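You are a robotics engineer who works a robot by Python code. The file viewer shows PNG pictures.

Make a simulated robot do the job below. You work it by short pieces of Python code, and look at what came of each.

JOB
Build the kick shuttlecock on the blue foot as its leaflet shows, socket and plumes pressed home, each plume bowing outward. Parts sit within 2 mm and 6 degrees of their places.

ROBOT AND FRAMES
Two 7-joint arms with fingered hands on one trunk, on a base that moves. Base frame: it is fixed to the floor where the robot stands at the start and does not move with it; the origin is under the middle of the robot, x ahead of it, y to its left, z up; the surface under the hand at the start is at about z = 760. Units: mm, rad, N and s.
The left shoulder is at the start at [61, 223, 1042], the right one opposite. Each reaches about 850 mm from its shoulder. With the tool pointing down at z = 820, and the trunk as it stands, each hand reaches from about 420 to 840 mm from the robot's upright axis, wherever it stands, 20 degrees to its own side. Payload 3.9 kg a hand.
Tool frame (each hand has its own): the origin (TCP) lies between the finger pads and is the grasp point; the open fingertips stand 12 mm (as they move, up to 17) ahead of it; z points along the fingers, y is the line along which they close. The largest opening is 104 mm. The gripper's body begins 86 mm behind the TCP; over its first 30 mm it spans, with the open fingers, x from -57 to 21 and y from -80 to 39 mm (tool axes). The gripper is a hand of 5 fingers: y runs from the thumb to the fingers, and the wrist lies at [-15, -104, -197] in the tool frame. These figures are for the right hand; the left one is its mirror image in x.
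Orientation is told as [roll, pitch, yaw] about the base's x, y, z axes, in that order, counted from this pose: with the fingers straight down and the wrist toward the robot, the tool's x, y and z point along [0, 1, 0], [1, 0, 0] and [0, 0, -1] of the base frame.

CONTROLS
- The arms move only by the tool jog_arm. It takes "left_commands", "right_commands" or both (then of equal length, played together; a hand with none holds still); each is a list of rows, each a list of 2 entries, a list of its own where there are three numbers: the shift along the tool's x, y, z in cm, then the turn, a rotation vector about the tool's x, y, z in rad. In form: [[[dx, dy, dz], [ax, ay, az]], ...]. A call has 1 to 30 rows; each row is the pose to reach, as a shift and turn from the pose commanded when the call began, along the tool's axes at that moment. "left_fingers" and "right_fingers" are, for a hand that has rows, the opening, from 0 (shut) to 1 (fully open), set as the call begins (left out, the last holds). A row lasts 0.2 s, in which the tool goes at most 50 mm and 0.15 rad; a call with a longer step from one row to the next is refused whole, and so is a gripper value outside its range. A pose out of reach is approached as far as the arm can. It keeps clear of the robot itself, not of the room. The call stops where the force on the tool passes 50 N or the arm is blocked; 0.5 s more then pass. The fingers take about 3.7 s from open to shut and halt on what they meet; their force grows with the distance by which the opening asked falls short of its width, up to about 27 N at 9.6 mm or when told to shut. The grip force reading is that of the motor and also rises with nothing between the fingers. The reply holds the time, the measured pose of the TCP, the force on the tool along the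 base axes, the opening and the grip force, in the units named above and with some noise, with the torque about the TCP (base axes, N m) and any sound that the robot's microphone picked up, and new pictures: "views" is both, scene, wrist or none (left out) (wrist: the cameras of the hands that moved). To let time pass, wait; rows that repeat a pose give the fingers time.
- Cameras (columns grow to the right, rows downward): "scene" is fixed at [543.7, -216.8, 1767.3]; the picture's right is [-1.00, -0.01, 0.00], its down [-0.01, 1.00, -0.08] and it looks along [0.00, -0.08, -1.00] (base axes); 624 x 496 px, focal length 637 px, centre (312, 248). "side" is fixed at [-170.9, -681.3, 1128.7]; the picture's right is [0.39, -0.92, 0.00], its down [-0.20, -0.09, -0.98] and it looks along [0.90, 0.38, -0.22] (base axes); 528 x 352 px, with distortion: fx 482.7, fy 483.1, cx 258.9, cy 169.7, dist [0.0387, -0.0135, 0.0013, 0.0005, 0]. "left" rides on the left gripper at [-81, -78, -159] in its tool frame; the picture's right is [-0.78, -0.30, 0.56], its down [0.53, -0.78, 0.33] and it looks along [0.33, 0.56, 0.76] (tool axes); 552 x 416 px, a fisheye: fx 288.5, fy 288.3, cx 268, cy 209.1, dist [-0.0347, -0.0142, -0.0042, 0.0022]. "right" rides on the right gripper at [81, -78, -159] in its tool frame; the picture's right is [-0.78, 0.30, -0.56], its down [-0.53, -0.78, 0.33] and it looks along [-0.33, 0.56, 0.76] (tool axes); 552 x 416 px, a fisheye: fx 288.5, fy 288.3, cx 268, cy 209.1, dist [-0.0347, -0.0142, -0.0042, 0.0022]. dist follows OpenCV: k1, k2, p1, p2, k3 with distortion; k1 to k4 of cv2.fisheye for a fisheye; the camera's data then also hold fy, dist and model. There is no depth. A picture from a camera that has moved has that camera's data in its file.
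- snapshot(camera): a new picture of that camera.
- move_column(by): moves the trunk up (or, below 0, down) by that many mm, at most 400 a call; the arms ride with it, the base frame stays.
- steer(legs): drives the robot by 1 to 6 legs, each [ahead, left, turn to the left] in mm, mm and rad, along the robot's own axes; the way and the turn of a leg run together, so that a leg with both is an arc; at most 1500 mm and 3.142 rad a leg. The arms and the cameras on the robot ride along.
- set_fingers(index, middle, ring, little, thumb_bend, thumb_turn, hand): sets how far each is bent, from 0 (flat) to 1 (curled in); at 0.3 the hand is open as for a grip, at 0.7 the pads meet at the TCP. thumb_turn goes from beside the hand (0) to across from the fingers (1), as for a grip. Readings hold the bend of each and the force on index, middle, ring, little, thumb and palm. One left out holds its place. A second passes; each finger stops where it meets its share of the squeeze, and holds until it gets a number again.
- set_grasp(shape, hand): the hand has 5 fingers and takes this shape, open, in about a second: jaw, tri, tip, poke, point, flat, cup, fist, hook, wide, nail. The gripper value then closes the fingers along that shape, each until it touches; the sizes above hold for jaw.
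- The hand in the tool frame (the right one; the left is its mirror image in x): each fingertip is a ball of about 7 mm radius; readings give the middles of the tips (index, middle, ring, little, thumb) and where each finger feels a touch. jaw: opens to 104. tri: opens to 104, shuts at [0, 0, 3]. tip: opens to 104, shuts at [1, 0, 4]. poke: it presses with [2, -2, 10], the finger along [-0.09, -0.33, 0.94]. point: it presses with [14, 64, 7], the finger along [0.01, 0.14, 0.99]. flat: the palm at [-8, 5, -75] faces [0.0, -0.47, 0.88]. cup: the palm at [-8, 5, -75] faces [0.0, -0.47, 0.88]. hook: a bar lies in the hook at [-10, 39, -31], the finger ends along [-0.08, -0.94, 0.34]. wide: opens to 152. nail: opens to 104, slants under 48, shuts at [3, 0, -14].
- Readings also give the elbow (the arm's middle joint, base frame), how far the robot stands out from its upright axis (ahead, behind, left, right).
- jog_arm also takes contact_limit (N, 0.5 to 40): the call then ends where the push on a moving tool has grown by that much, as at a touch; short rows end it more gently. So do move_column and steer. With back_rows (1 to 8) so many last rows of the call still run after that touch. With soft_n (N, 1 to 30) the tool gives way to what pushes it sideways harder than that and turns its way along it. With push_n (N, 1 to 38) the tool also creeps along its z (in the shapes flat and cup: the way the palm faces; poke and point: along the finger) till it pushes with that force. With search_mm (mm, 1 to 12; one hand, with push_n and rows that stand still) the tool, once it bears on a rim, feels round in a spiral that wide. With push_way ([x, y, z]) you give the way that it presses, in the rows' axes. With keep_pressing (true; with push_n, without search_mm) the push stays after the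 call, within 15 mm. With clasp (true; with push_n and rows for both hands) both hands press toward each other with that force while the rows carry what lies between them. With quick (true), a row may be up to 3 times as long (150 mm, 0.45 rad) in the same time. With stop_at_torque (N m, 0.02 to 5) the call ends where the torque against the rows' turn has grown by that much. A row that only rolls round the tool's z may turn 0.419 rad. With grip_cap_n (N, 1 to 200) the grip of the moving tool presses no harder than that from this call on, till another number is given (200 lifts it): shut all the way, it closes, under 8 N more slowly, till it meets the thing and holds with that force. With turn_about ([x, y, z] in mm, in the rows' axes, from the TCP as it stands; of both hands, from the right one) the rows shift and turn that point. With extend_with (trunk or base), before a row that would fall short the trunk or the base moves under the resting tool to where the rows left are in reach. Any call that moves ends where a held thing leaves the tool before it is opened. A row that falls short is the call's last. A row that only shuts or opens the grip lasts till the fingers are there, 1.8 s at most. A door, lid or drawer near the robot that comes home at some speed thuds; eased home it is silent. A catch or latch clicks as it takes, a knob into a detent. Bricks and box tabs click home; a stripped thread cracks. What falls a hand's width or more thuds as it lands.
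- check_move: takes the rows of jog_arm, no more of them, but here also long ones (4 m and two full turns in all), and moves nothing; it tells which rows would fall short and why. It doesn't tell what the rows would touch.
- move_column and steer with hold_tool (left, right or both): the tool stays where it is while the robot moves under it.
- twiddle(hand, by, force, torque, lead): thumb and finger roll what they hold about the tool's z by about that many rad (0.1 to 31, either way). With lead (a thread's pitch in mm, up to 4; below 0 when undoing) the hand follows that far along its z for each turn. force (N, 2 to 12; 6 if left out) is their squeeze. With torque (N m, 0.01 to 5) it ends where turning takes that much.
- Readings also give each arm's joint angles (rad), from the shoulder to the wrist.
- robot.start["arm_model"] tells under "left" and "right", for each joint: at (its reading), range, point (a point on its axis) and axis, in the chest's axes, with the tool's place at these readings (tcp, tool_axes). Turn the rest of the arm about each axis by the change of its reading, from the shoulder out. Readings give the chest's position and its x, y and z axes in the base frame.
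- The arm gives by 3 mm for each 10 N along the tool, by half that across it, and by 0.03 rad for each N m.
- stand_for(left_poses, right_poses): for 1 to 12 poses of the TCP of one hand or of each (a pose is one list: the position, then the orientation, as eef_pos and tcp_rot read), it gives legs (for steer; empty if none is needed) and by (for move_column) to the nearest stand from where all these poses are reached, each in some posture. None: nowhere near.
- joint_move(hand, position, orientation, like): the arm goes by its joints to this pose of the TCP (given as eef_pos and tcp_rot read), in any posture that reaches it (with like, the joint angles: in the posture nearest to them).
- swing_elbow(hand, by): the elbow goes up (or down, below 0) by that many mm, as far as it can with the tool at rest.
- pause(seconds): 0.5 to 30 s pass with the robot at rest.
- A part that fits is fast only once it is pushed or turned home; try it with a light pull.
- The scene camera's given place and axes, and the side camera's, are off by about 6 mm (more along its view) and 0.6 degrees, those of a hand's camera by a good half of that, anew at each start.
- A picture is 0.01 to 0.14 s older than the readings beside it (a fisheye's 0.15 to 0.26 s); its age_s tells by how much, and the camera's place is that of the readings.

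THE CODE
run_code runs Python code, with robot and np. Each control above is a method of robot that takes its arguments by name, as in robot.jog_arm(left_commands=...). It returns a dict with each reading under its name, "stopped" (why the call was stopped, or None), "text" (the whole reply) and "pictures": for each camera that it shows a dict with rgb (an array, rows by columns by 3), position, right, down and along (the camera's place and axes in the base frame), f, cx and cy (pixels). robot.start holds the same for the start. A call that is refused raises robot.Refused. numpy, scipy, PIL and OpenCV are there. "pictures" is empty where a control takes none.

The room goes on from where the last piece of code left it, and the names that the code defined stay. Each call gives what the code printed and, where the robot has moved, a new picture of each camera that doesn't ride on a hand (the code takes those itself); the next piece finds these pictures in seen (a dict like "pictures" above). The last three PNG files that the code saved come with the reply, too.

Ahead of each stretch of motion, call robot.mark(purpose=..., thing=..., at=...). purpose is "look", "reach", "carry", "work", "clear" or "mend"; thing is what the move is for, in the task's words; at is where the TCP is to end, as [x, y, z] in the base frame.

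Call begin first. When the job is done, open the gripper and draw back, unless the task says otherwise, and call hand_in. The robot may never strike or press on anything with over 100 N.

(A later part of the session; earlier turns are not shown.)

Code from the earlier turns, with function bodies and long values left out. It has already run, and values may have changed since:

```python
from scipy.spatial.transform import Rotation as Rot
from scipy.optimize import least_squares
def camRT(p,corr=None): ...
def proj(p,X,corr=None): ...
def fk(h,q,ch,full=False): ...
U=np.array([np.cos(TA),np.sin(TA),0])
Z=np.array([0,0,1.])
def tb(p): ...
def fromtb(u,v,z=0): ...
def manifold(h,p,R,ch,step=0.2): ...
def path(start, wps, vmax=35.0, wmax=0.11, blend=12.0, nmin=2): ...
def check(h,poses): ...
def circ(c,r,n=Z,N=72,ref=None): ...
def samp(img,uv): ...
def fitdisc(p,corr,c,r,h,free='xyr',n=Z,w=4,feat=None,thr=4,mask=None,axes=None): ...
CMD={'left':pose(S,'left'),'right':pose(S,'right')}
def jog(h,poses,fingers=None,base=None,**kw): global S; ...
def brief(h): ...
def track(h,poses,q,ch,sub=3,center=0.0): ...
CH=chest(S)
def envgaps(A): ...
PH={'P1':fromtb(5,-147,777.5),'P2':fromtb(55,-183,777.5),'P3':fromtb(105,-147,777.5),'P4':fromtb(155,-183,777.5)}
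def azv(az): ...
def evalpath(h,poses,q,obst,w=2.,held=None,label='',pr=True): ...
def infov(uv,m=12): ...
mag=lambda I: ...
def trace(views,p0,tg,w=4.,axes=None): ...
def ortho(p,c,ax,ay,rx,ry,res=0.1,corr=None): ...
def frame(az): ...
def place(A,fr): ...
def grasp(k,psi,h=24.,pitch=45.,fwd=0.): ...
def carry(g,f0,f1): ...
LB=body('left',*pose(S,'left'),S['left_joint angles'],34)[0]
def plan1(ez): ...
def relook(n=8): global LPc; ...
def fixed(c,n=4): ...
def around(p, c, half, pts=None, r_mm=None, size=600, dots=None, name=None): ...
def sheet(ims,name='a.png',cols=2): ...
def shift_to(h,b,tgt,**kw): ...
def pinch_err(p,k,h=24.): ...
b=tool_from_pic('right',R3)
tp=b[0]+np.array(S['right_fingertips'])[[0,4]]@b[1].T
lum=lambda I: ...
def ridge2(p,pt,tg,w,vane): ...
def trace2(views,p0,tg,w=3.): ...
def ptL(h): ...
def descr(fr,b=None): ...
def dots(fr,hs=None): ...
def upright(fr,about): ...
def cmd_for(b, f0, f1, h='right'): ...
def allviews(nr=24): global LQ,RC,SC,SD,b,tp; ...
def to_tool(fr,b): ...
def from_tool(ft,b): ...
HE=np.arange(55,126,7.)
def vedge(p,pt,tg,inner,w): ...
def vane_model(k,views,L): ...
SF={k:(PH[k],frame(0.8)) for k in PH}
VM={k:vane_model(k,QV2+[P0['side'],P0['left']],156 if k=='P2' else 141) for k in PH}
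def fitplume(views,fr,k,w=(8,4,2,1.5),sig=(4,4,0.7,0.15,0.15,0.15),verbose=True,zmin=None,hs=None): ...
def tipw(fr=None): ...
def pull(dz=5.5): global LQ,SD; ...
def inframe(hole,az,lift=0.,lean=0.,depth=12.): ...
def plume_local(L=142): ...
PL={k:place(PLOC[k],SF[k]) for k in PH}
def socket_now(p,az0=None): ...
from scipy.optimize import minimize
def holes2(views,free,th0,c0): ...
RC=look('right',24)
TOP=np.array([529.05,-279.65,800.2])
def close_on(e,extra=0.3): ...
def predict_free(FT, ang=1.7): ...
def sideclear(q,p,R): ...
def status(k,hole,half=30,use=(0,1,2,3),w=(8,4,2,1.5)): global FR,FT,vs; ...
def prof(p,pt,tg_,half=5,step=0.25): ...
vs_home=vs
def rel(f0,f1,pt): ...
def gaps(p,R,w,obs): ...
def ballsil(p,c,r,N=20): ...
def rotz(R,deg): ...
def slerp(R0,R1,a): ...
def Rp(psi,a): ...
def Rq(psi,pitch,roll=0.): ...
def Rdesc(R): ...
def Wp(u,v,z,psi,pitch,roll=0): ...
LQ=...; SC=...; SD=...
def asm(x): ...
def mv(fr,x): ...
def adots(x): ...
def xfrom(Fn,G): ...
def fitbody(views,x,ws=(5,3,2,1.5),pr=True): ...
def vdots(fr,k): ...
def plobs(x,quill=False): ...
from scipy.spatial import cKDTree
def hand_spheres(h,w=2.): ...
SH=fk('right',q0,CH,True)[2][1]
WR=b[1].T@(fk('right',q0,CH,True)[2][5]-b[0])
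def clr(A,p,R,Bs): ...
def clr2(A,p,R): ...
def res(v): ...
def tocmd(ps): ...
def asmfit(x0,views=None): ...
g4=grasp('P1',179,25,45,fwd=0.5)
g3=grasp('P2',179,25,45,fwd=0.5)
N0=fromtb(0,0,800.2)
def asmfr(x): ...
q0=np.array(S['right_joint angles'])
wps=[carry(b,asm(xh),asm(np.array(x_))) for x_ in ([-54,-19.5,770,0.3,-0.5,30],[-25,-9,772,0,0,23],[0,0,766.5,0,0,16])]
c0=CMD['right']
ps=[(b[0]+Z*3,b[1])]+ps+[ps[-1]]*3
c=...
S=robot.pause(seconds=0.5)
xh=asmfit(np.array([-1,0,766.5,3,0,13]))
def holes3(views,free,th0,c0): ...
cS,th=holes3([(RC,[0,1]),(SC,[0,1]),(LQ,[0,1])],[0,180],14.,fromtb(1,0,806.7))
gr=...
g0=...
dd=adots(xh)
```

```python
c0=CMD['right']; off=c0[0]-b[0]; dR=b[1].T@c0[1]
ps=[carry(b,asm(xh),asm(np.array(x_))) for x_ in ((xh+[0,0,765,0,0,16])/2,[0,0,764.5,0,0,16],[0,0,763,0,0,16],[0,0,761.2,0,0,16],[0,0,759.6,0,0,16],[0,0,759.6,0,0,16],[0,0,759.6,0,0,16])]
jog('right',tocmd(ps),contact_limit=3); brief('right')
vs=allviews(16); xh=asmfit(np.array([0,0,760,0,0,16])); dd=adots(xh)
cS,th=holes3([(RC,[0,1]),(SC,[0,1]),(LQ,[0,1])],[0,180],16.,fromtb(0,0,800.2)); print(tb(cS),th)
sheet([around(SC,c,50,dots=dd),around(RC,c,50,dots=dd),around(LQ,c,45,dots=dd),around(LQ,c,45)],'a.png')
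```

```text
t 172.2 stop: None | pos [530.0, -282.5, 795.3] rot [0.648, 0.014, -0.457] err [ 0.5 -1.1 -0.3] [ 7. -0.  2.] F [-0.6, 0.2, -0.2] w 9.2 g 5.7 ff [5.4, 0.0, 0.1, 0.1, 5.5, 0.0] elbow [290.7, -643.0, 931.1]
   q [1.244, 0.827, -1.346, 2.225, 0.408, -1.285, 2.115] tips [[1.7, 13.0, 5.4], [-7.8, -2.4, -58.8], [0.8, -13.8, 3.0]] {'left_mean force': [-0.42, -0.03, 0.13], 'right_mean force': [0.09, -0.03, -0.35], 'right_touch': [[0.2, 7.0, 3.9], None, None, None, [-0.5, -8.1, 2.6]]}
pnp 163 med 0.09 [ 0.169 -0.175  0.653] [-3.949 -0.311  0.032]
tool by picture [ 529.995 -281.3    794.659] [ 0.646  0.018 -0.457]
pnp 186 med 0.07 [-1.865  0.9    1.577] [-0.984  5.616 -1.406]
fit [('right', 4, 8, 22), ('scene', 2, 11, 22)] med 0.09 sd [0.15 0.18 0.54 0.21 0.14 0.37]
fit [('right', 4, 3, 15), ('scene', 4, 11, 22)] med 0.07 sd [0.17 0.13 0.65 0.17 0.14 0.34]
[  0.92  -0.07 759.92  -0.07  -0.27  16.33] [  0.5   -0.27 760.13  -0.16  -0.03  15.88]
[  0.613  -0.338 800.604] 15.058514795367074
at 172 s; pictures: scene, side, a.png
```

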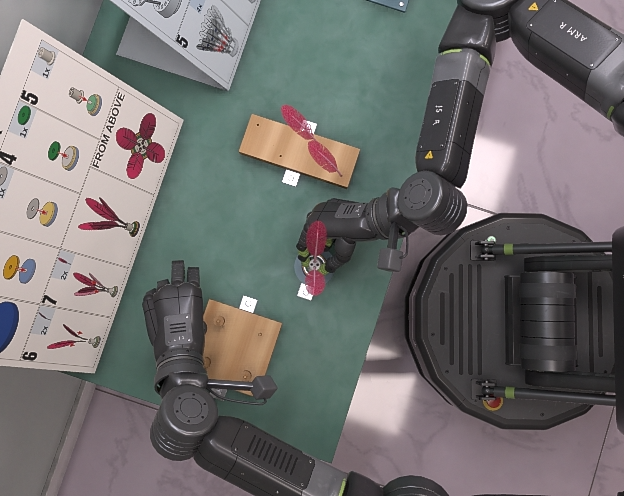

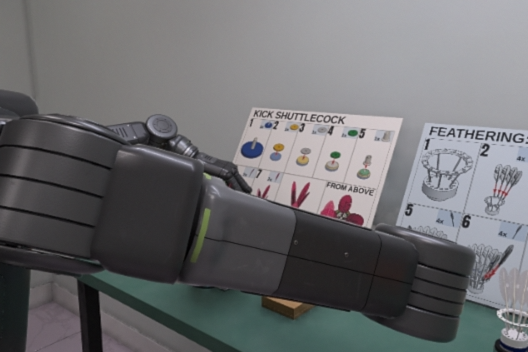

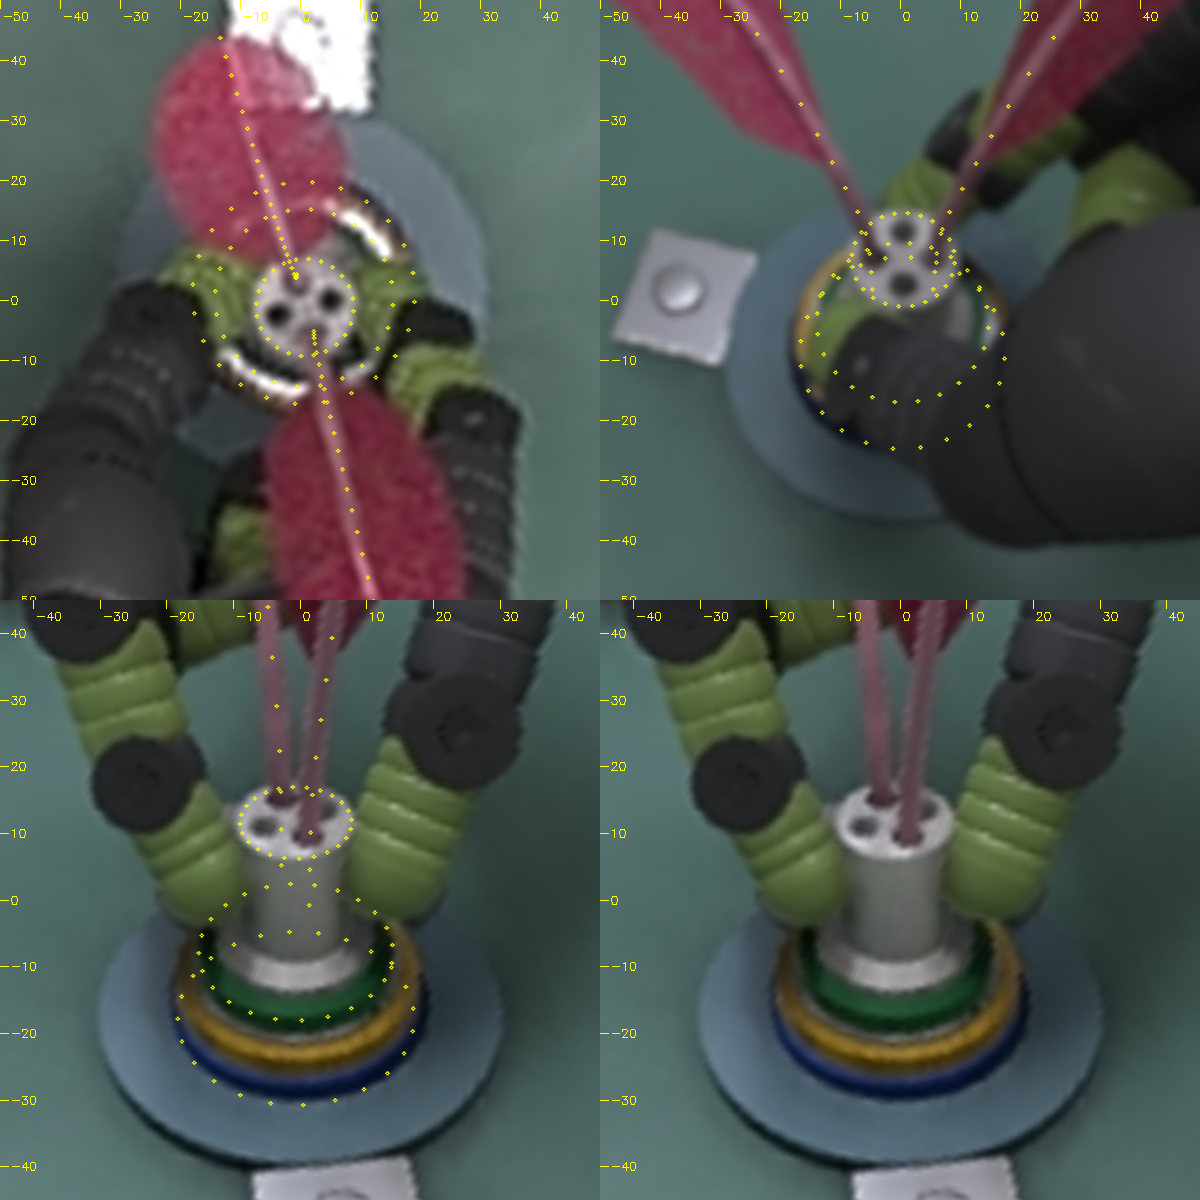

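```python
TH=16.; TOP=fromtb(0.5,-0.3,800.2); xn=np.array([0.5,-0.3,760,0,0,16.])
IN=plobs(xn); BODY=np.array([np.r_[TOP-Z*h_,8.3] for h_ in (5,9,13,17,21)]+[np.r_[TOP-Z*30+azv(a_)*13,5] for a_ in range(0,360,30)])
def optpath(key,tk,N,A,Bs,want=14,dmin=258,dmax=618,nf=15,fixpsi=True,wl=0.03,ws=0.12):
    tree=cKDTree(Bs[:,:3]); key=np.array(key,float); X0=np.array([np.interp(np.arange(N+1),tk,key[:,i]) for i in range(6)]).T
    def one(x_):
        p,R_=Wp(*x_); P_=p+A[:,:3]@R_.T; d,j=tree.query(P_,k=4); cc=(d-Bs[j,3]).min(1)-A[:,3]; dw=np.linalg.norm(p+R_@WR-SH); eg=envgaps(np.c_[P_,A[:,3]])
        return np.r_[np.maximum(0,want-cc)*0.6,max(0,dmin-dw),max(0,dw-dmax),[max(0,18-v[0]) for v in eg.values()]]
    def res(v):
        X_=np.vstack([key[0],v.reshape(-1,6),key[-1]]); r=[(np.diff(X_,axis=0)*wl*[1,1,1,3,3,3]).ravel(),(np.diff(X_,2,axis=0)*ws*[1,1,1,3,3,3]).ravel()]
        return np.concatenate(r+[one(X_[i-1]*(1-a_)+X_[i]*a_) for i in range(1,N+1) for a_ in (0.5,1)])
    m=len(one(key[0])); from scipy.sparse import lil_matrix
    Sp=lil_matrix((6*N+6*(N-1)+2*N*m,6*(N+1)))
    for i in range(N): Sp[6*i:6*i+6,6*i:6*i+12]=1
    for i in range(N-1): Sp[6*N+6*i:6*N+6*i+6,6*i:6*i+18]=1
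    for i in range(N): Sp[12*N-6+2*m*i:12*N-6+2*m*(i+1),6*i:6*i+12]=1
    s=least_squares(res,X0[1:-1].ravel(),max_nfev=nf,jac_sparsity=Sp.tocsr()[:,6:-6]); return np.vstack([key[0],s.x.reshape(-1,6),key[-1]])
g3=grasp('P2',179,25,45,fwd=0.5); pre3=(g3[0]+U*17+Z*3,g3[1])
xb=np.r_[tb(b[0]),Rdesc(b[1])]; xe=np.r_[tb(pre3[0]),Rdesc(pre3[1])]; print(xb,xe)
Bs=np.vstack([IN['in1'],IN['in2'],PL['P1'],PL['P2'],BODY]); A3,n3=hand_spheres('right',26.)
key=[xb,xb+[-5,-22,12,0,0,0],xb+[-25,-42,35,2,3,0],[-42,-65,890,88,58,2],[-25,-90,970,102,60,0],[50,-130,985,128,62,0],[135,-180,975,160,64,0],[145,-183,915,170,60,0],[112,-183,852,176,50,0],xe]
XW=optpath(key,[0,2,4,7,10,14,18,20,22,25],25,A3[::2],Bs,nf=25)
ps=[Wp(*x_) for x_ in XW[1:]]; q0=np.array(S['right_joint angles']); tr=track('right',ps,q0,CH,center=0.01)
for x_,(p,R_),(q,ok) in zip(XW[1:],ps,tr):
    cc=clr(A3,p,R_,Bs); print(x_.round(1),cc.min().round(1),n3[cc.argmin()],ok,q.round(2),fk('right',q,CH,True)[2][3][2].round())
obs={'P1':PL['P1'],'P2':PL['P2'],'in1':IN['in1'],'in2':IN['in2'],'left':LB,'body':BODY}
evalpath('right',ps,q0,obs,w=26); check('right',ps)
```

```text
[  1.374  -0.722 794.659  81.2    53.      1.   ] [  81.262 -181.915  807.547  178.6     45.       0.4  ]
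[ -0.4 -21.  810.9  83.   54.1   0.9] 12.9 index True [ 1.27  0.91 -1.32  2.26  0.5  -1.25  2.05] 946.0
[ -4.1 -36.1 827.5  85.   55.1   0.8] 14.1 little True [ 1.3   0.97 -1.29  2.3   0.58 -1.23  1.98] 959.0
[ -7.9 -47.8 843.7  87.1  56.    0.6] 14.2 little True [ 1.34  1.02 -1.27  2.32  0.67 -1.21  1.91] 972.0
[-10.1 -57.7 859.2  89.6  56.8   0.5] 14.6 little True [ 1.38  1.07 -1.24  2.33  0.76 -1.19  1.84] 983.0
[-10.1 -66.9 873.9  92.4  57.5   0.4] 16.8 little True [ 1.41  1.11 -1.22  2.33  0.86 -1.15  1.74] 994.0
[ -7.9 -75.8 887.9  95.4  58.1   0.4] 17.2 little True [ 1.45  1.15 -1.2   2.31  0.97 -1.12  1.63] 1003.0
[ -3.7 -84.6 901.3  98.6  58.6   0.4] 15.4 little True [ 1.48  1.18 -1.18  2.28  1.09 -1.08  1.5 ] 1011.0
[  2.6 -93.5 913.9 102.1  59.    0.5] 13.3 little True [ 1.5   1.21 -1.16  2.23  1.21 -1.06  1.35] 1017.0
[  11.3 -102.6  925.2  105.7   59.3    0.7] 17.8 little True [ 1.53  1.22 -1.14  2.16  1.33 -1.04  1.19] 1021.0
[  21.9 -112.1  935.3  109.6   59.5    0.9] 26.4 ring True [ 1.54  1.22 -1.13  2.08  1.46 -1.04  1.02] 1023.0
[  34.  -122.   944.   113.6   59.7    1.2] 35.0 little True [ 1.55  1.21 -1.11  1.99  1.58 -1.06  0.84] 1024.0
[  47.5 -132.3  951.   117.6   59.8    1.5] 29.5 little True [ 1.56  1.2  -1.09  1.88  1.68 -1.1   0.67] 1024.0
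[  61.8 -142.9  956.1  121.8   59.9    1.8] 31.1 little True [ 1.56  1.17 -1.07  1.77  1.77 -1.15  0.51] 1024.0
[  76.5 -153.6  959.   125.9   59.9    2.1] 35.0 thumb True [ 1.57  1.13 -1.06  1.65  1.84 -1.21  0.35] 1023.0
[  90.9 -164.1  959.7  130.1   59.9    2.4] 35.9 index True [ 1.57  1.08 -1.05  1.52  1.9  -1.29  0.2 ] 1022.0
[ 104.4 -174.   957.6  134.3   59.8    2.6] 25.3 index True [ 1.58  1.03 -1.04  1.39  1.93 -1.36  0.06] 1021.0
[ 115.9 -182.9  952.4  138.6   59.6    2.8] 17.4 index True [ 1.59  0.98 -1.03  1.26  1.96 -1.44 -0.07] 1020.0
[ 124.5 -189.8  943.7  142.8   59.3    2.9] 12.7 index True [ 1.59  0.93 -1.03  1.14  1.98 -1.5  -0.19] 1019.0
[ 128.9 -193.9  930.7  147.1   58.7    2.9] 12.1 index True [ 1.59  0.89 -1.04  1.04  1.99 -1.56 -0.31] 1016.0
[ 127.8 -195.2  913.7  151.5   57.9    2.8] 14.4 thumb True [ 1.57  0.85 -1.04  0.97  2.01 -1.61 -0.41] 1010.0
[ 122.6 -194.3  893.7  156.1   56.8    2.6] 15.1 thumb True [ 1.54  0.82 -1.04  0.91  2.02 -1.65 -0.5 ] 1002.0
[ 114.5 -192.   872.   160.9   55.1    2.2] 15.4 thumb True [ 1.51  0.78 -1.05  0.86  2.04 -1.69 -0.6 ] 992.0
[ 104.5 -188.9  849.7  166.2   52.8    1.7] 14.9 thumb True [ 1.48  0.73 -1.06  0.78  2.06 -1.75 -0.69] 983.0
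[  93.3 -185.4  827.9  172.    49.5    1.1] 13.4 index True [ 1.46  0.66 -1.07  0.66  2.06 -1.84 -0.8 ] 974.0
[  81.3 -181.9  807.5  178.6   45.     0.4] 14.6 index True [ 1.47  0.53 -1.11  0.43  2.04 -1.97 -0.96] 971.0
 25 ik True margin 0.03 j 6 elbow [ -71. -320.  971.] {'table': (38.4, 'little', 24), 'stand': (20.4, 'little', 24), 'leaf2': (24.2, 'wrist', 24), 'P1': (13.3, 'little', 7), 'P2': (12.1, 'index', 18), 'in1': (20.0, 'thumb', 0), 'in2': (12.9, 'index', 0), 'body': (14.2, 'thumb', 0)}
every row is in reach
at 172 s; pictures: scene, side
```

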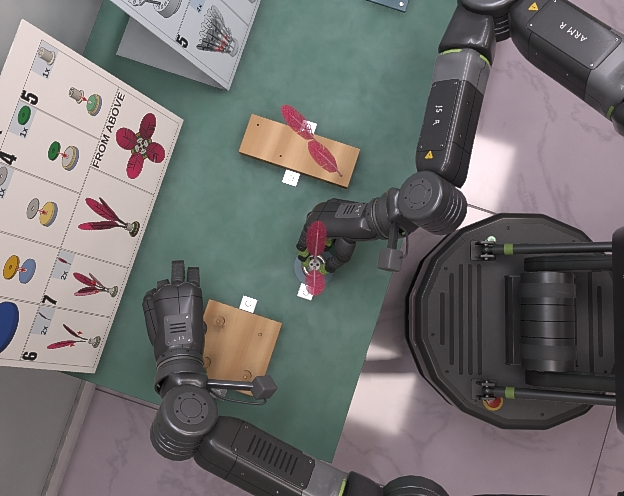

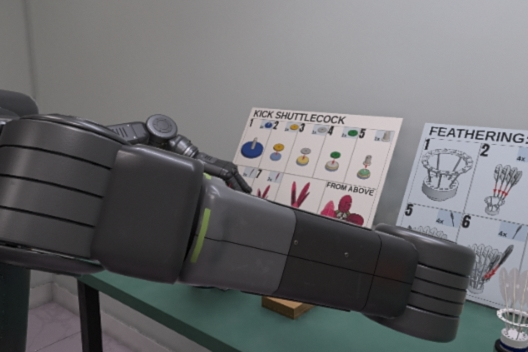

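```python
print({k:PL[k][:,2].max() for k in ('P1','P2')})
robot.mark(purpose='clear',thing='shuttlecock',at=[float(x) for x in ps[2][0].round()])
c0=CMD['right']; off=c0[0]-b[0]; dR=b[1].T@c0[1]; print(off)
jog('right',[(c0[0]-Z*0.7,c0[1])]*3,fingers=0.25); brief('right')
if max(S['right_finger forces'])<0.4 and S['right_grip_width']>20:
    cm=tocmd(ps)
    jog('right',[((c0[0]*0.65+cm[0][0]*0.35),c0[1])]+cm[:3])
    robot.mark(purpose='reach',thing='third plume',at=[float(x) for x in g3[0].round()])
    if not S['stopped'] and max(S['right_finger forces'])<0.4:
        jog('right',cm[3:]+[cm[-1]]*3)
    brief('right')
    vs=allviews(16); e=pinch_err(RC,'P2',25)
    c=PH['P2']+Z*25; dd=dots(SF['P2'])
    sheet([around(SC,c,70,dots=dd),around(RC,c,50,dots=dd),around(LQ,c,50,dots=dd),around(SD,c,50,dots=dd)],'a.png')
```

```text
{'P1': np.float64(917.5), 'P2': np.float64(931.5)}
[-0.479 -0.149  0.949]
t 174.1 stop: None | pos [529.4, -279.8, 794.4] rot [0.638, 0.012, -0.457] err [-0.1  1.6 -0.5] [-3.  2.  3.] F [0.0, -0.7, 0.5] w 24.1 g 0.1 ff [0.1, 0.0, 0.0, 0.0, 0.0, 0.0] elbow [291.7, -643.3, 931.5]
   q [1.246, 0.822, -1.349, 2.225, 0.407, -1.293, 2.114] tips [[0.4, 19.8, 4.3], [-8.6, -4.3, -47.4], [0.2, -20.8, 3.9]] {'left_mean force': [-0.29, 0.15, -0.14], 'right_mean force': [0.12, 0.05, -0.21]}
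t 181.3 stop: None | pos [553.0, -478.0, 807.3] rot [0.78, 0.001, 1.24] err [ 1.5  0.2 -1.2] [-1. -1.  1.] F [-0.6, -0.1, 0.0] w 24.1 g 0.0 ff [0.0, 0.1, 0.0, 0.0, 0.0, 0.0] elbow [357.3, -573.8, 969.7]
   q [1.468, 0.565, -1.138, 0.51, 2.086, -1.941, -0.925] tips [[0.4, 19.8, 4.3], [-8.6, -4.3, -47.4], [0.2, -20.8, 3.9]] {'left_mean force': [0.04, -0.07, -0.16], 'right_mean force': [-0.25, 0.15, 0.11]}
pnp 181 med 0.08 [ 0.96  -1.452  2.916] [-3.401  0.638  0.985]
tool by picture [ 552.818 -476.869  805.39 ] [0.778 0.006 1.241]
pnp 203 med 0.13 [-1.664  0.854  1.527] [-0.796  5.093 -0.937]
quill from pinch: along -5.95, y -1.85, ahead 16.84
at 181 s; pictures: scene, side, a.png
```

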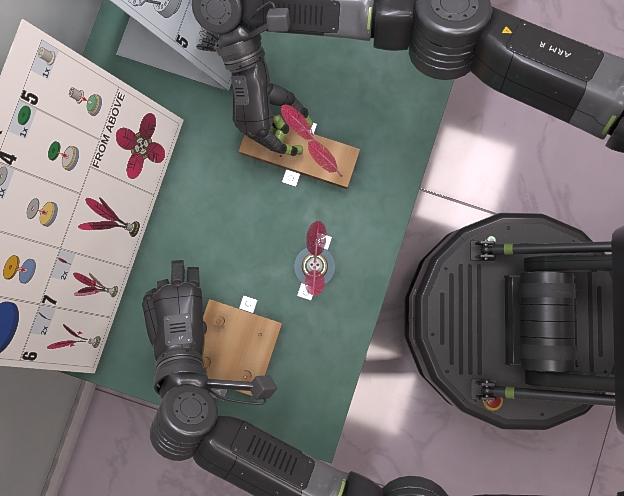

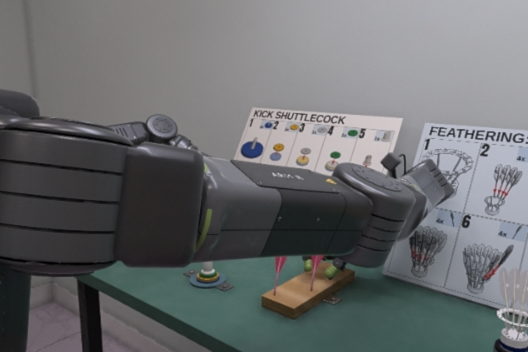

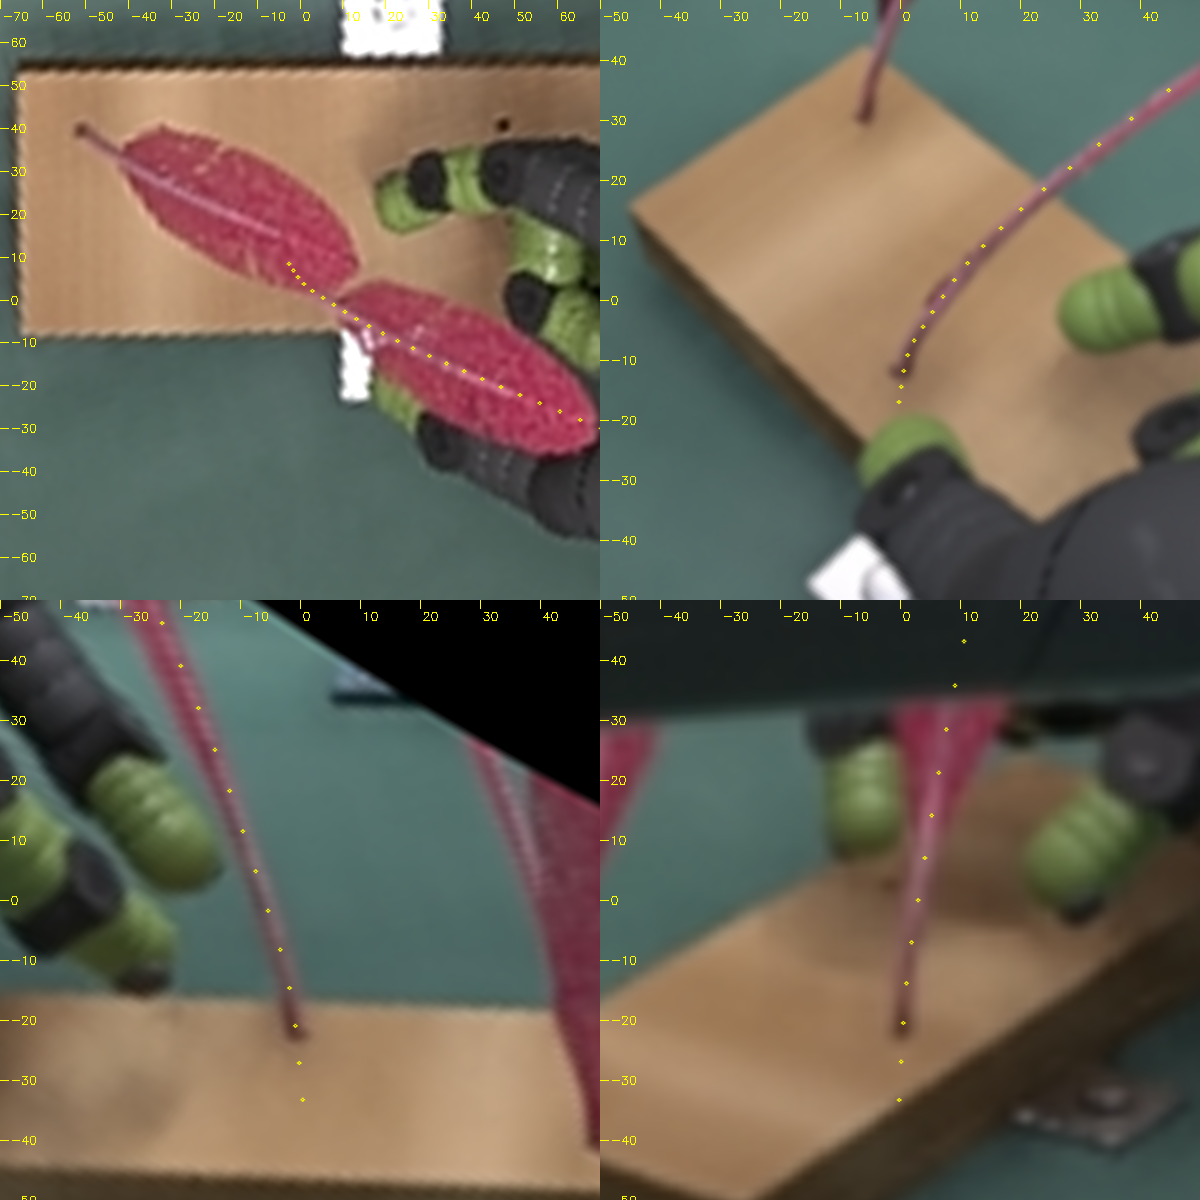

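```python
cS,th=holes2([(SC,[0,1]),(LQ,[0])],[0,180],16.,TOP); print('socket',tb(cS),th)
def quillfit(k,h=25.):
    fr=fitplume([RC,LQ,SC,SD],SF[k],k,w=(4,2,1.5),zmin=780,sig=(1,1,0.05,.05,.05,.1),hs=np.r_[np.arange(4,31,3),np.arange(50,101,5)]); descr(fr); return fr,fr[0]+fr[1]@ptL(h)[0]
FS,qp=quillfit('P2'); print(tb(qp),tb(SF['P2'][0]+SF['P2'][1]@ptL(25)[0]))
TIP2=np.array([0.9,-1.8,3.8])
def perr(qp):
    qd=(Z+U*0.31)/np.hypot(1,.31); y=b[1][:,1]; n=np.cross(qd,y); e=qp-(b[0]+b[1]@TIP2); print('along %.2f y %.2f ahead %.2f'%(e@qd,e@y,e@n)); return e,n
e,n=perr(qp); c0=CMD['right']; d=e-n*0.3
jog('right',[(c0[0]+d*k,c0[1]) for k in (0.35,0.75,1,1,1,1)],fingers=0.15); brief('right')
vs=allviews(16); FS,qp=quillfit('P2'); e,n=perr(qp)
dd=np.vstack([dots(FS)]); 
sheet([around(p,qp,30,dots=np.vstack([dd]+[ballsil(p,t_,7) for t_ in tp])) for p in (SC,RC,LQ,SD)],'a.png')
```

```text
socket [  0.467  -0.32  800.2  ] 14.962966465937846
fit [('right', 9, 0, 0), ('left', 7, 0, 0), ('scene', 0, 8, 22), ('side', 9, 1, 1)] med 0.1 sd [0.09 0.16 0.05 0.69 0.47 1.63]
pin tip [  54.46 -182.73  765.5 ] lean u,v deg [4.8 0.1] bow az -1.0 
[  60.898 -182.743  802.499] [  60.999 -182.916  802.5  ]
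along -5.94 y -0.95 ahead 16.36
t 183.3 stop: None | pos [536.8, -473.7, 807.2] rot [0.78, 0.001, 1.24] err [ 1.8 -0.1 -0.4] [-1. -1.  1.] F [0.6, -0.2, -0.9] w 13.6 g 0.1 ff [0.0, 0.0, 0.0, 0.1, 0.0, 0.1] elbow [339.2, -604.0, 958.4]
   q [1.407, 0.663, -1.103, 0.733, 2.119, -1.881, -0.824] tips [[0.3, 14.7, 3.2], [-8.6, -4.3, -47.4], [-0.4, -15.3, 3.1]] {'left_mean force': [0.2, 0.17, -0.07], 'right_mean force': [0.27, -0.13, 0.2]}
pnp 176 med 0.11 [-0.481 -1.772  2.76 ] [-5.333  3.866  0.299]
tool by picture [ 535.253 -471.478  806.778] [0.775 0.005 1.241]
pnp 214 med 0.13 [-1.702  0.909  1.491] [-0.916  4.932 -0.914]
fit [('right', 4, 0, 14), ('left', 2, 0, 0), ('scene', 0, 7, 22), ('side', 9, 0, 0)] med 0.11 sd [0.11 0.15 0.05 0.29 0.11 0.58]
pin tip [  54.5  -182.65  765.48] lean u,v deg [ 4.6 -0.2] bow az 0.6 
along -1.85 y -0.40 ahead -1.47
at 183 s; pictures: scene, side, a.png
```

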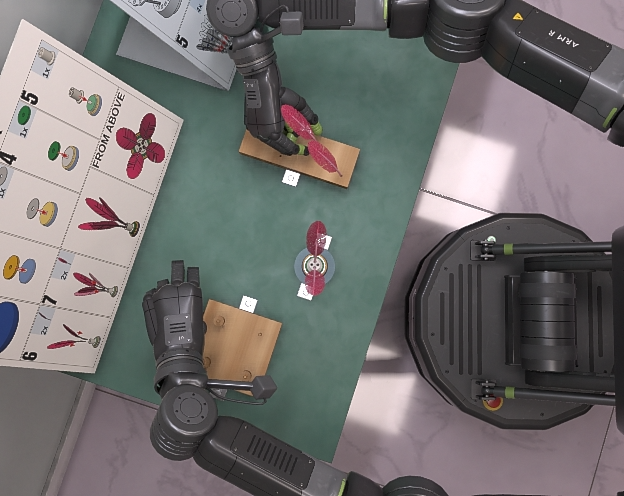

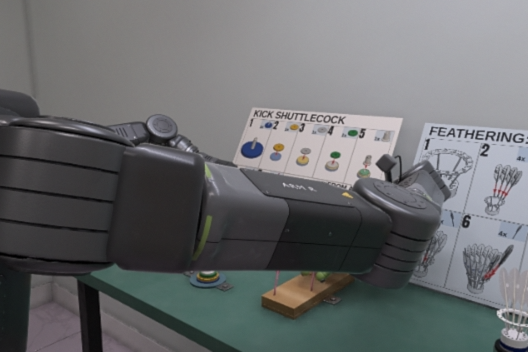

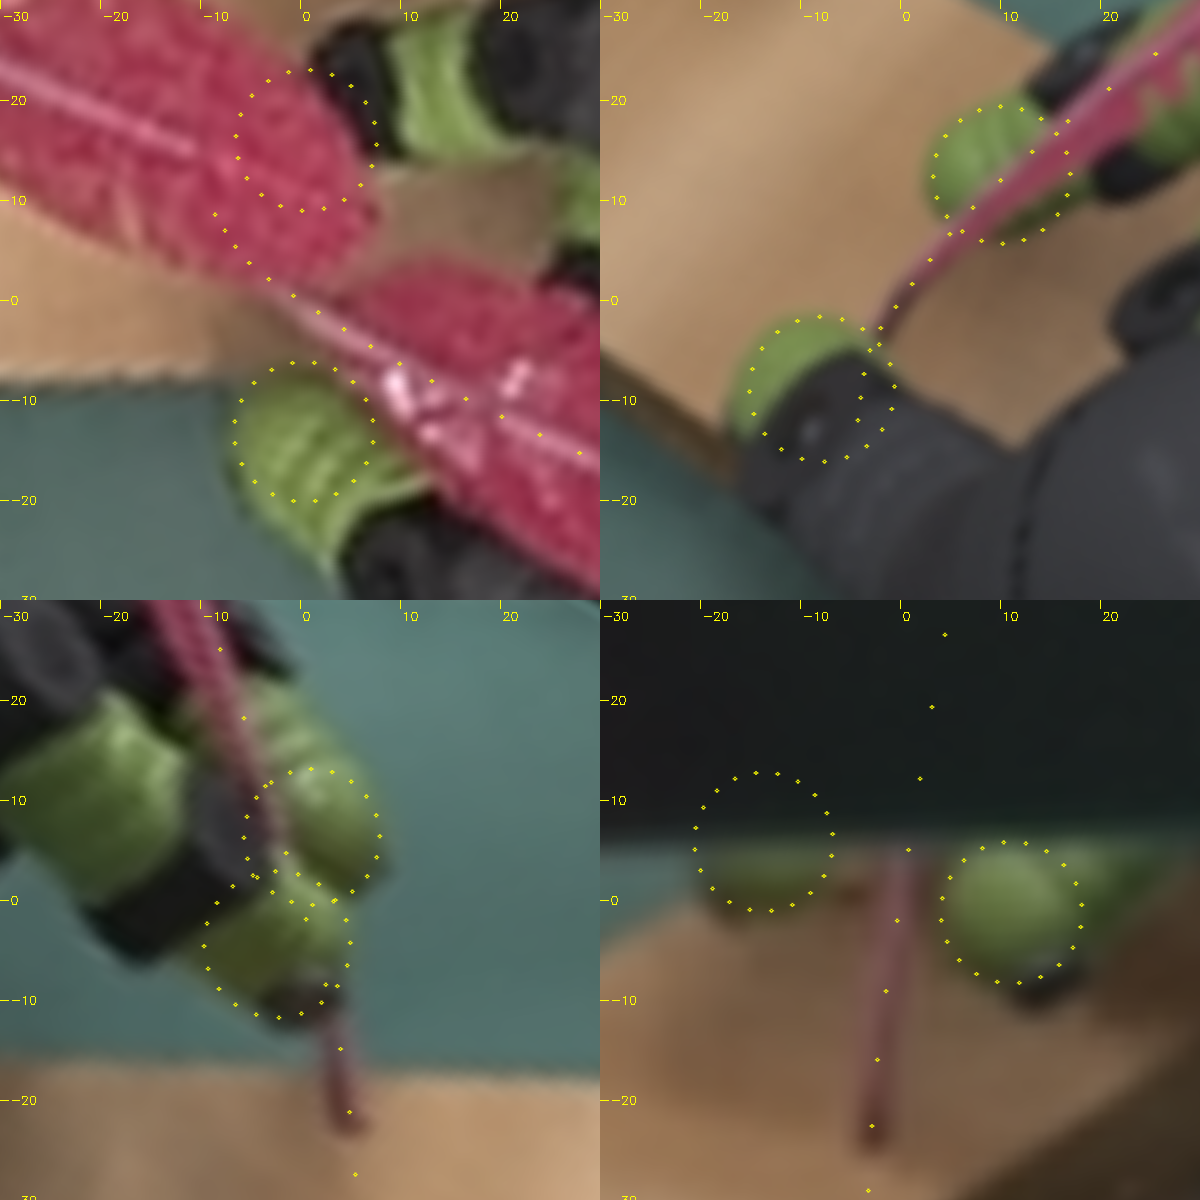

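```python
qd=(Z+U*0.31)/np.hypot(1,.31); c0=CMD['right']; d=e-qd*(e@qd)*0.4-n*0.1
jog('right',[(c0[0]+d,c0[1])]*8,fingers=0.0,grip_cap_n=6); brief('right')
vs=allviews(16); FS2=fitplume([RC,LQ,SC,SD],FS,'P2',w=(10,6,4,2,1.5),zmin=780,sig=(3,3,0.3,.1,.1,.2)); descr(FS2,b)
def behind():
    t=np.array([S['right_touch'][0],S['right_touch'][4]],float).mean(0); m=np.array(S['right_fingertips'])[[0,4]].mean(0); print('behind by touch',((m-t)@[.88,0,.47]).round(1))
behind()
sheet([around(p,qp+Z*15,45,dots=dots(FS2)) for p in (SC,RC,LQ,SD)],'a.png')
```

```text
t 185.1 stop: None | pos [536.6, -474.1, 807.6] rot [0.78, 0.001, 1.24] err [0.6 0.3 1.5] [-1. -1.  1.] F [-0.2, -0.3, 0.1] w 0.0 g 2.6 ff [3.7, 0.1, 0.1, 0.0, 3.6, 0.0] elbow [341.2, -599.9, 959.8]
   q [1.408, 0.658, -1.105, 0.716, 2.115, -1.887, -0.834] tips [[0.6, 5.5, 5.6], [-9.4, -2.8, -54.3], [0.3, -6.9, 3.5]] {'left_mean force': [0.03, -0.15, 0.01], 'right_mean force': [0.0, -0.01, 0.08], 'right_touch': [[2.6, 2.1, 4.7], None, None, None, [2.7, -2.3, 4.2]]}
pnp 189 med 0.09 [-0.749 -2.861  2.369] [-5.443  2.661 -1.242]
tool by picture [ 536.68  -472.961  805.321] [0.773 0.007 1.242]
pnp 216 med 0.12 [-1.741  0.931  1.558] [-0.912  5.127 -0.934]
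fit [('right', 0, 0, 1), ('left', 2, 0, 0), ('scene', 0, 8, 21), ('side', 4, 0, 0)] med 0.14 sd [0.2  0.22 0.31 0.57 0.25 1.86]
pin tip [  55.98 -182.97  765.15] lean u,v deg [-0.5  0.9] bow az -0.4 | in tool: grip [ 1.89 -0.94  7.12] tip [-21.58  -1.32  35.09]
behind by touch -1.9
at 185 s; pictures: scene, side, a.png
```

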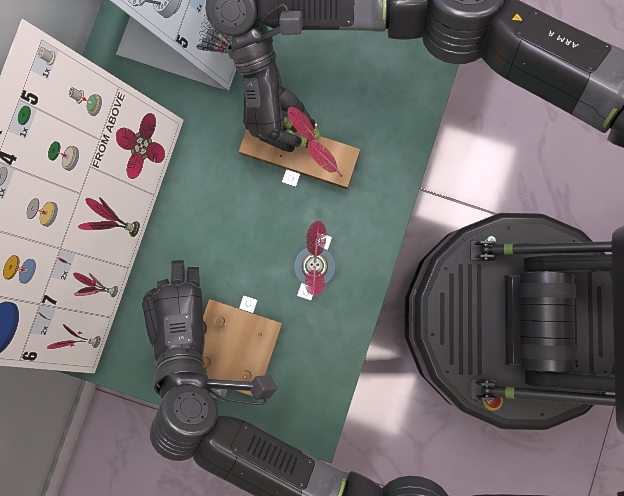

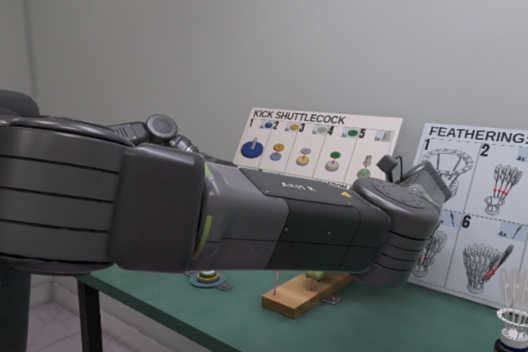

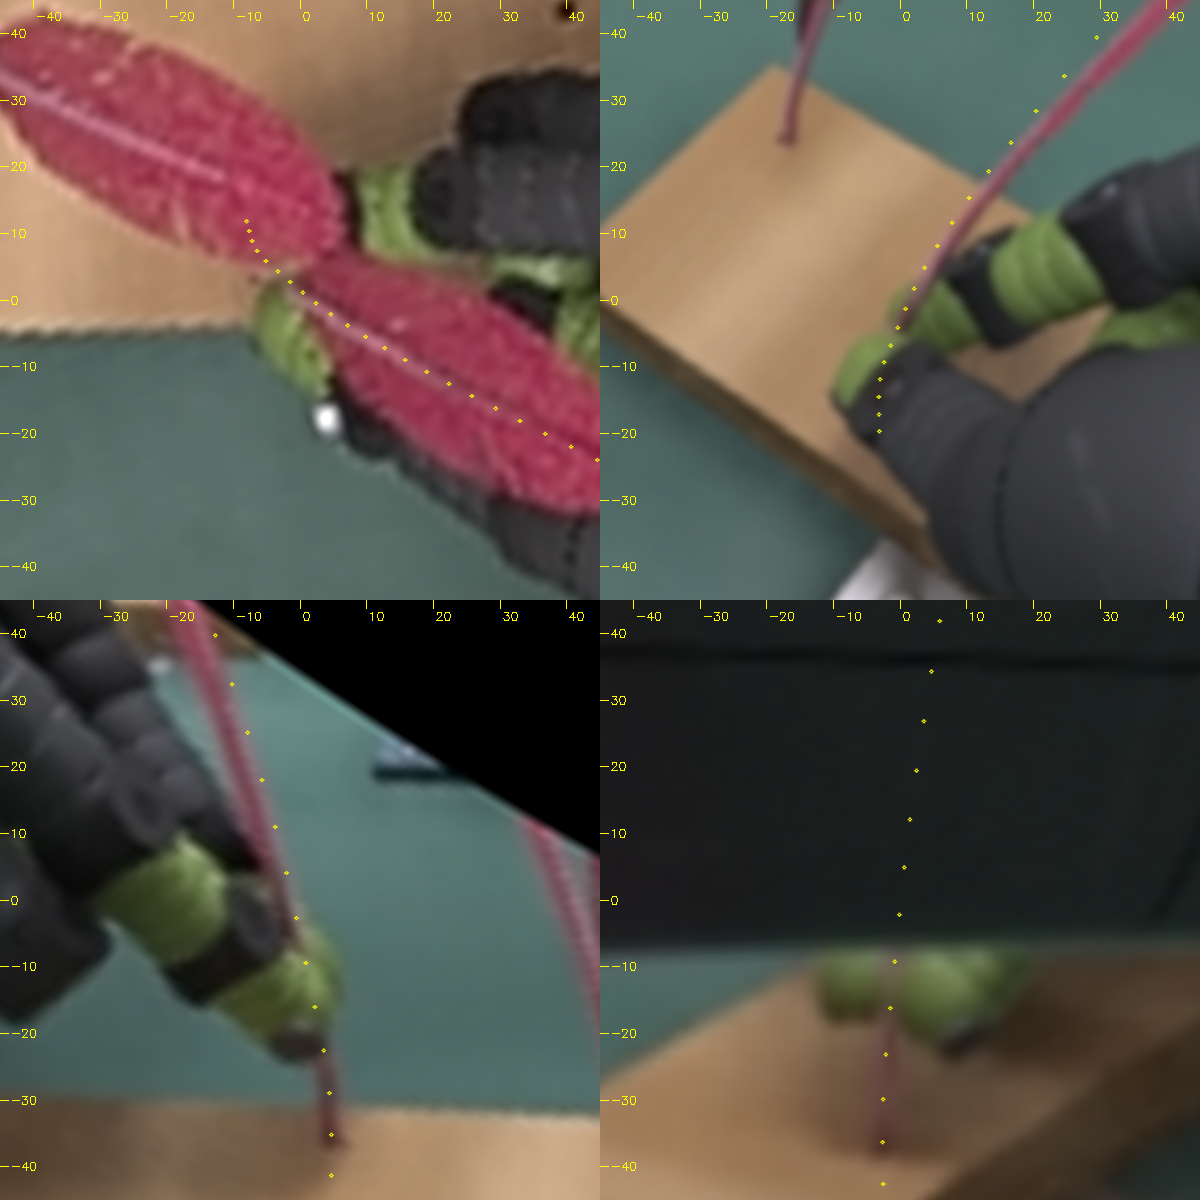

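```python
S=robot.pause(seconds=0.5); brief('right'); behind()
vs=allviews(16); FS2=fitplume([RC,LQ,SC,SD],FS2,'P2',w=(10,6,4,2,1.5),zmin=780,sig=(3,3,0.3,.1,.1,.2)); descr(FS2,b)
sheet([around(p,qp+Z*15,45,dots=dots(FS2)) for p in (SC,RC,LQ,SD)],'a.png')
```

```text
t 185.6 stop: None | pos [536.6, -474.0, 807.5] rot [0.78, 0.001, 1.24] err [0.6 0.4 1.4] [-1. -1.  1.] F [0.2, -0.5, -0.1] w 0.0 g 2.6 ff [3.7, 0.0, 0.1, 0.0, 3.8, 0.0] elbow [341.2, -599.9, 959.8]
   q [1.408, 0.658, -1.105, 0.716, 2.115, -1.887, -0.834] tips [[0.6, 5.5, 5.6], [-9.4, -2.8, -54.3], [-0.5, -6.8, 3.4]] {'left_mean force': [0.02, -0.38, -0.19], 'right_mean force': [-0.16, -0.31, -0.08], 'right_touch': [[3.2, 1.7, 4.7], None, None, None, [3.3, -1.0, 5.0]]}
behind by touch -3.0
pnp 188 med 0.08 [-0.536 -2.643  2.269] [-5.099  1.714 -0.443]
tool by picture [ 536.699 -473.034  805.196] [0.775 0.007 1.242]
pnp 214 med 0.07 [-1.741  0.94   1.591] [-0.963  5.213 -0.962]
fit [('right', 0, 0, 1), ('left', 2, 0, 0), ('scene', 0, 8, 21), ('side', 4, 0, 0)] med 0.11 sd [0.21 0.21 0.33 0.66 0.26 2.  ]
pin tip [  55.95 -183.04  765.24] lean u,v deg [-0.4  1.4] bow az -0.4 | in tool: grip [ 2.03 -0.67  6.98] tip [-21.43  -1.33  34.96]
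at 186 s; pictures: scene, side, a.png
```

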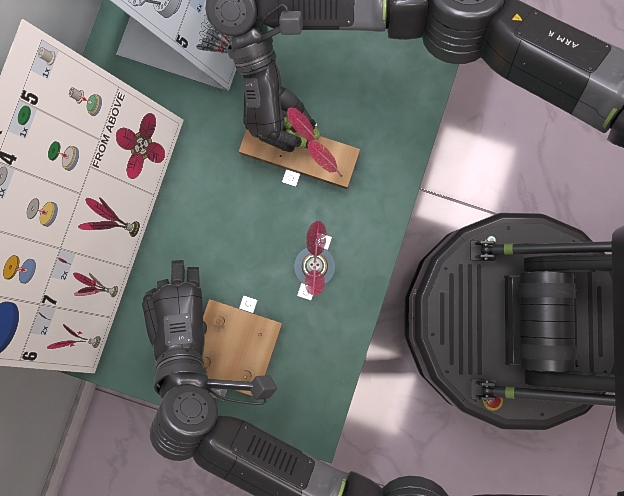

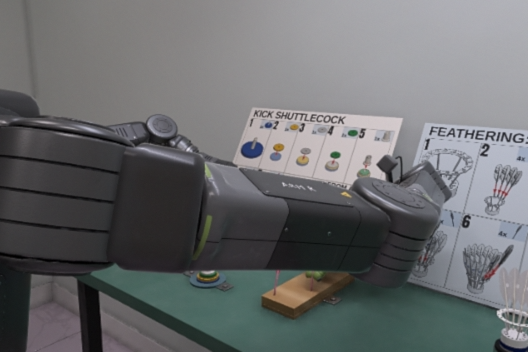

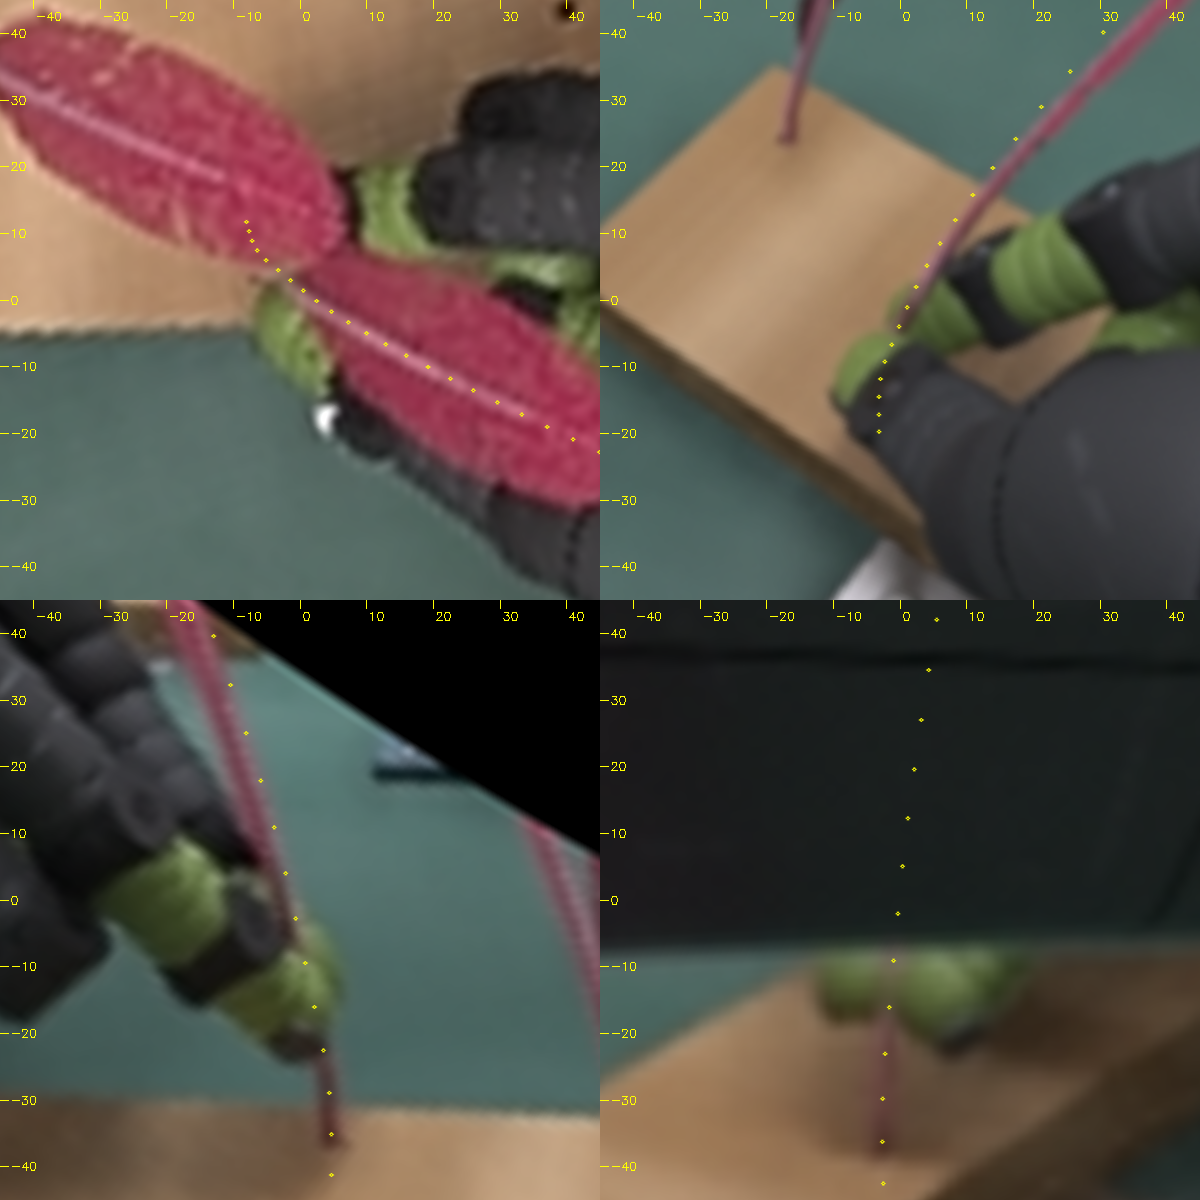

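```python
def fitplume(views,fr,k,w=(8,4,2,1.5),sig=(4,4,0.7,0.15,0.15,0.15),verbose=True,zmin=None,hs=None,skip=None):
    hs=np.r_[np.arange(-8,15,3),np.arange(35,101,5)] if hs is None else np.array(hs)
    g=ptL(24)[0]; x=np.zeros(6); L=np.vstack([ptL(hs),VM[k][-1],VM[k][1]]); Tn=np.vstack([ptL(hs+1)-ptL(hs-1)]+[np.gradient(VM[k][s_],axis=0) for s_ in (-1,1)]); hh=np.r_[hs,HE,HE]; n0=len(hs)
    hw=np.interp(hh,np.r_[33,HE],np.r_[0,np.abs(VM[k][1][:,1])])
    def F(x):
        R=fr[1]@Rot.from_rotvec(x[3:]).as_matrix(); return fr[0]+fr[1]@(g+x[:3])-R@g,R
    def meas(p,o,R,i,w_):
        pt=o+R@L[i]; tg=R@Tn[i]
        if skip is not None and skip(p,pt): return None
        if i>=n0: return vedge(p,pt,tg,o+R@ptL(hh[i])[0],w_+0.5)
        nn=np.cross(pt-camRT(p,p['corr'])[1],tg); nn/=np.linalg.norm(nn); aw=abs(nn@R[:,1])*hw[i]
        if hh[i]>33 and aw<1.6: return ridge2(p,pt,tg,w_,False)
        if 33<hh[i]<50: return None
        return ridge2(p,pt,tg,w_,hh[i]>33)
    for ww in w:
        o,R=F(x); M=[]
        for p in views:
            w_=max(1.5,ww*(1 if p['cam'] in('left','right') else 0.5))
            ms=[(i,meas(p,o,R,i,w_)) for i in range(len(L)) if zmin is None or (o+R@L[i])[2]>zmin]; ms=[(i,m) for i,m in ms if m is not None]
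            if ms: M.append((p,np.array([i for i,m in ms]),np.array([m[0] for i,m in ms]),np.array([m[1] for i,m in ms])))
        def f(x):
            o,R=F(x); return np.concatenate([((proj(p,o+L[i]@R.T,p['corr'])-e)*n).sum(1)/max(0.25,ww*0.12)/np.where(i<n0,1,2) for p,i,e,n in M]+[x/np.array(sig)])
        s=least_squares(f,x,loss='cauchy',x_scale=[1,1,1,.02,.02,.02]); x=s.x
    if verbose: print('fit',[(p['cam'],int((hh[i]<33).sum()),int(((hh[i]>33)&(i<n0)).sum()),int((i>=n0).sum())) for p,i,e,n in M],'med',(np.median(np.abs(s.fun[:-6]))*0.25).round(2),'sd',(np.sqrt(np.diag(np.linalg.inv(s.jac.T@s.jac+1e-6*np.eye(6))))*[1,1,1,57,57,57]).round(2))
    return F(x)
FS2=fitplume([RC,LQ,SC,SD],FS,'P2',w=(8,6,4,2,1.5),zmin=780,sig=(3,3,0.3,.1,.1,.2)); descr(FS2,b)
FS2=fitplume([RC,LQ,SC,SD],FS2,'P2',w=(14,10,6,4,2,1.5),zmin=780,sig=(3,3,0.3,.1,.1,.3)); descr(FS2,b)
dd=np.vstack([dots(FS2),vdots(FS2,'P2')])
sheet([around(SC,qp+Z*50+U*20,55,dots=dd),around(RC,qp+Z*55+U*20,55,dots=dd),around(LQ,qp+Z*25,60,dots=dd),around(SD,qp,40,dots=dd)],'a.png')
```

```text
fit [('right', 0, 14, 0), ('left', 2, 1, 0), ('scene', 0, 9, 21), ('side', 4, 0, 0)] med 0.13 sd [0.14 0.2  0.3  0.64 0.15 1.86]
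pin tip [  55.66 -182.59  765.16] lean u,v deg [0.8 0.2] bow az 1.2 | in tool: grip [ 1.61 -0.85  6.76] tip [-21.26  -0.9   35.23]
fit [('right', 0, 14, 0), ('left', 2, 1, 0), ('scene', 0, 9, 21), ('side', 4, 0, 0)] med 0.13 sd [0.15 0.2  0.29 0.71 0.14 1.85]
pin tip [  55.66 -182.55  765.15] lean u,v deg [0.8 0.2] bow az 1.3 | in tool: grip [ 1.6  -0.83  6.76] tip [-21.27  -0.86  35.23]
at 186 s; pictures: a.png
```

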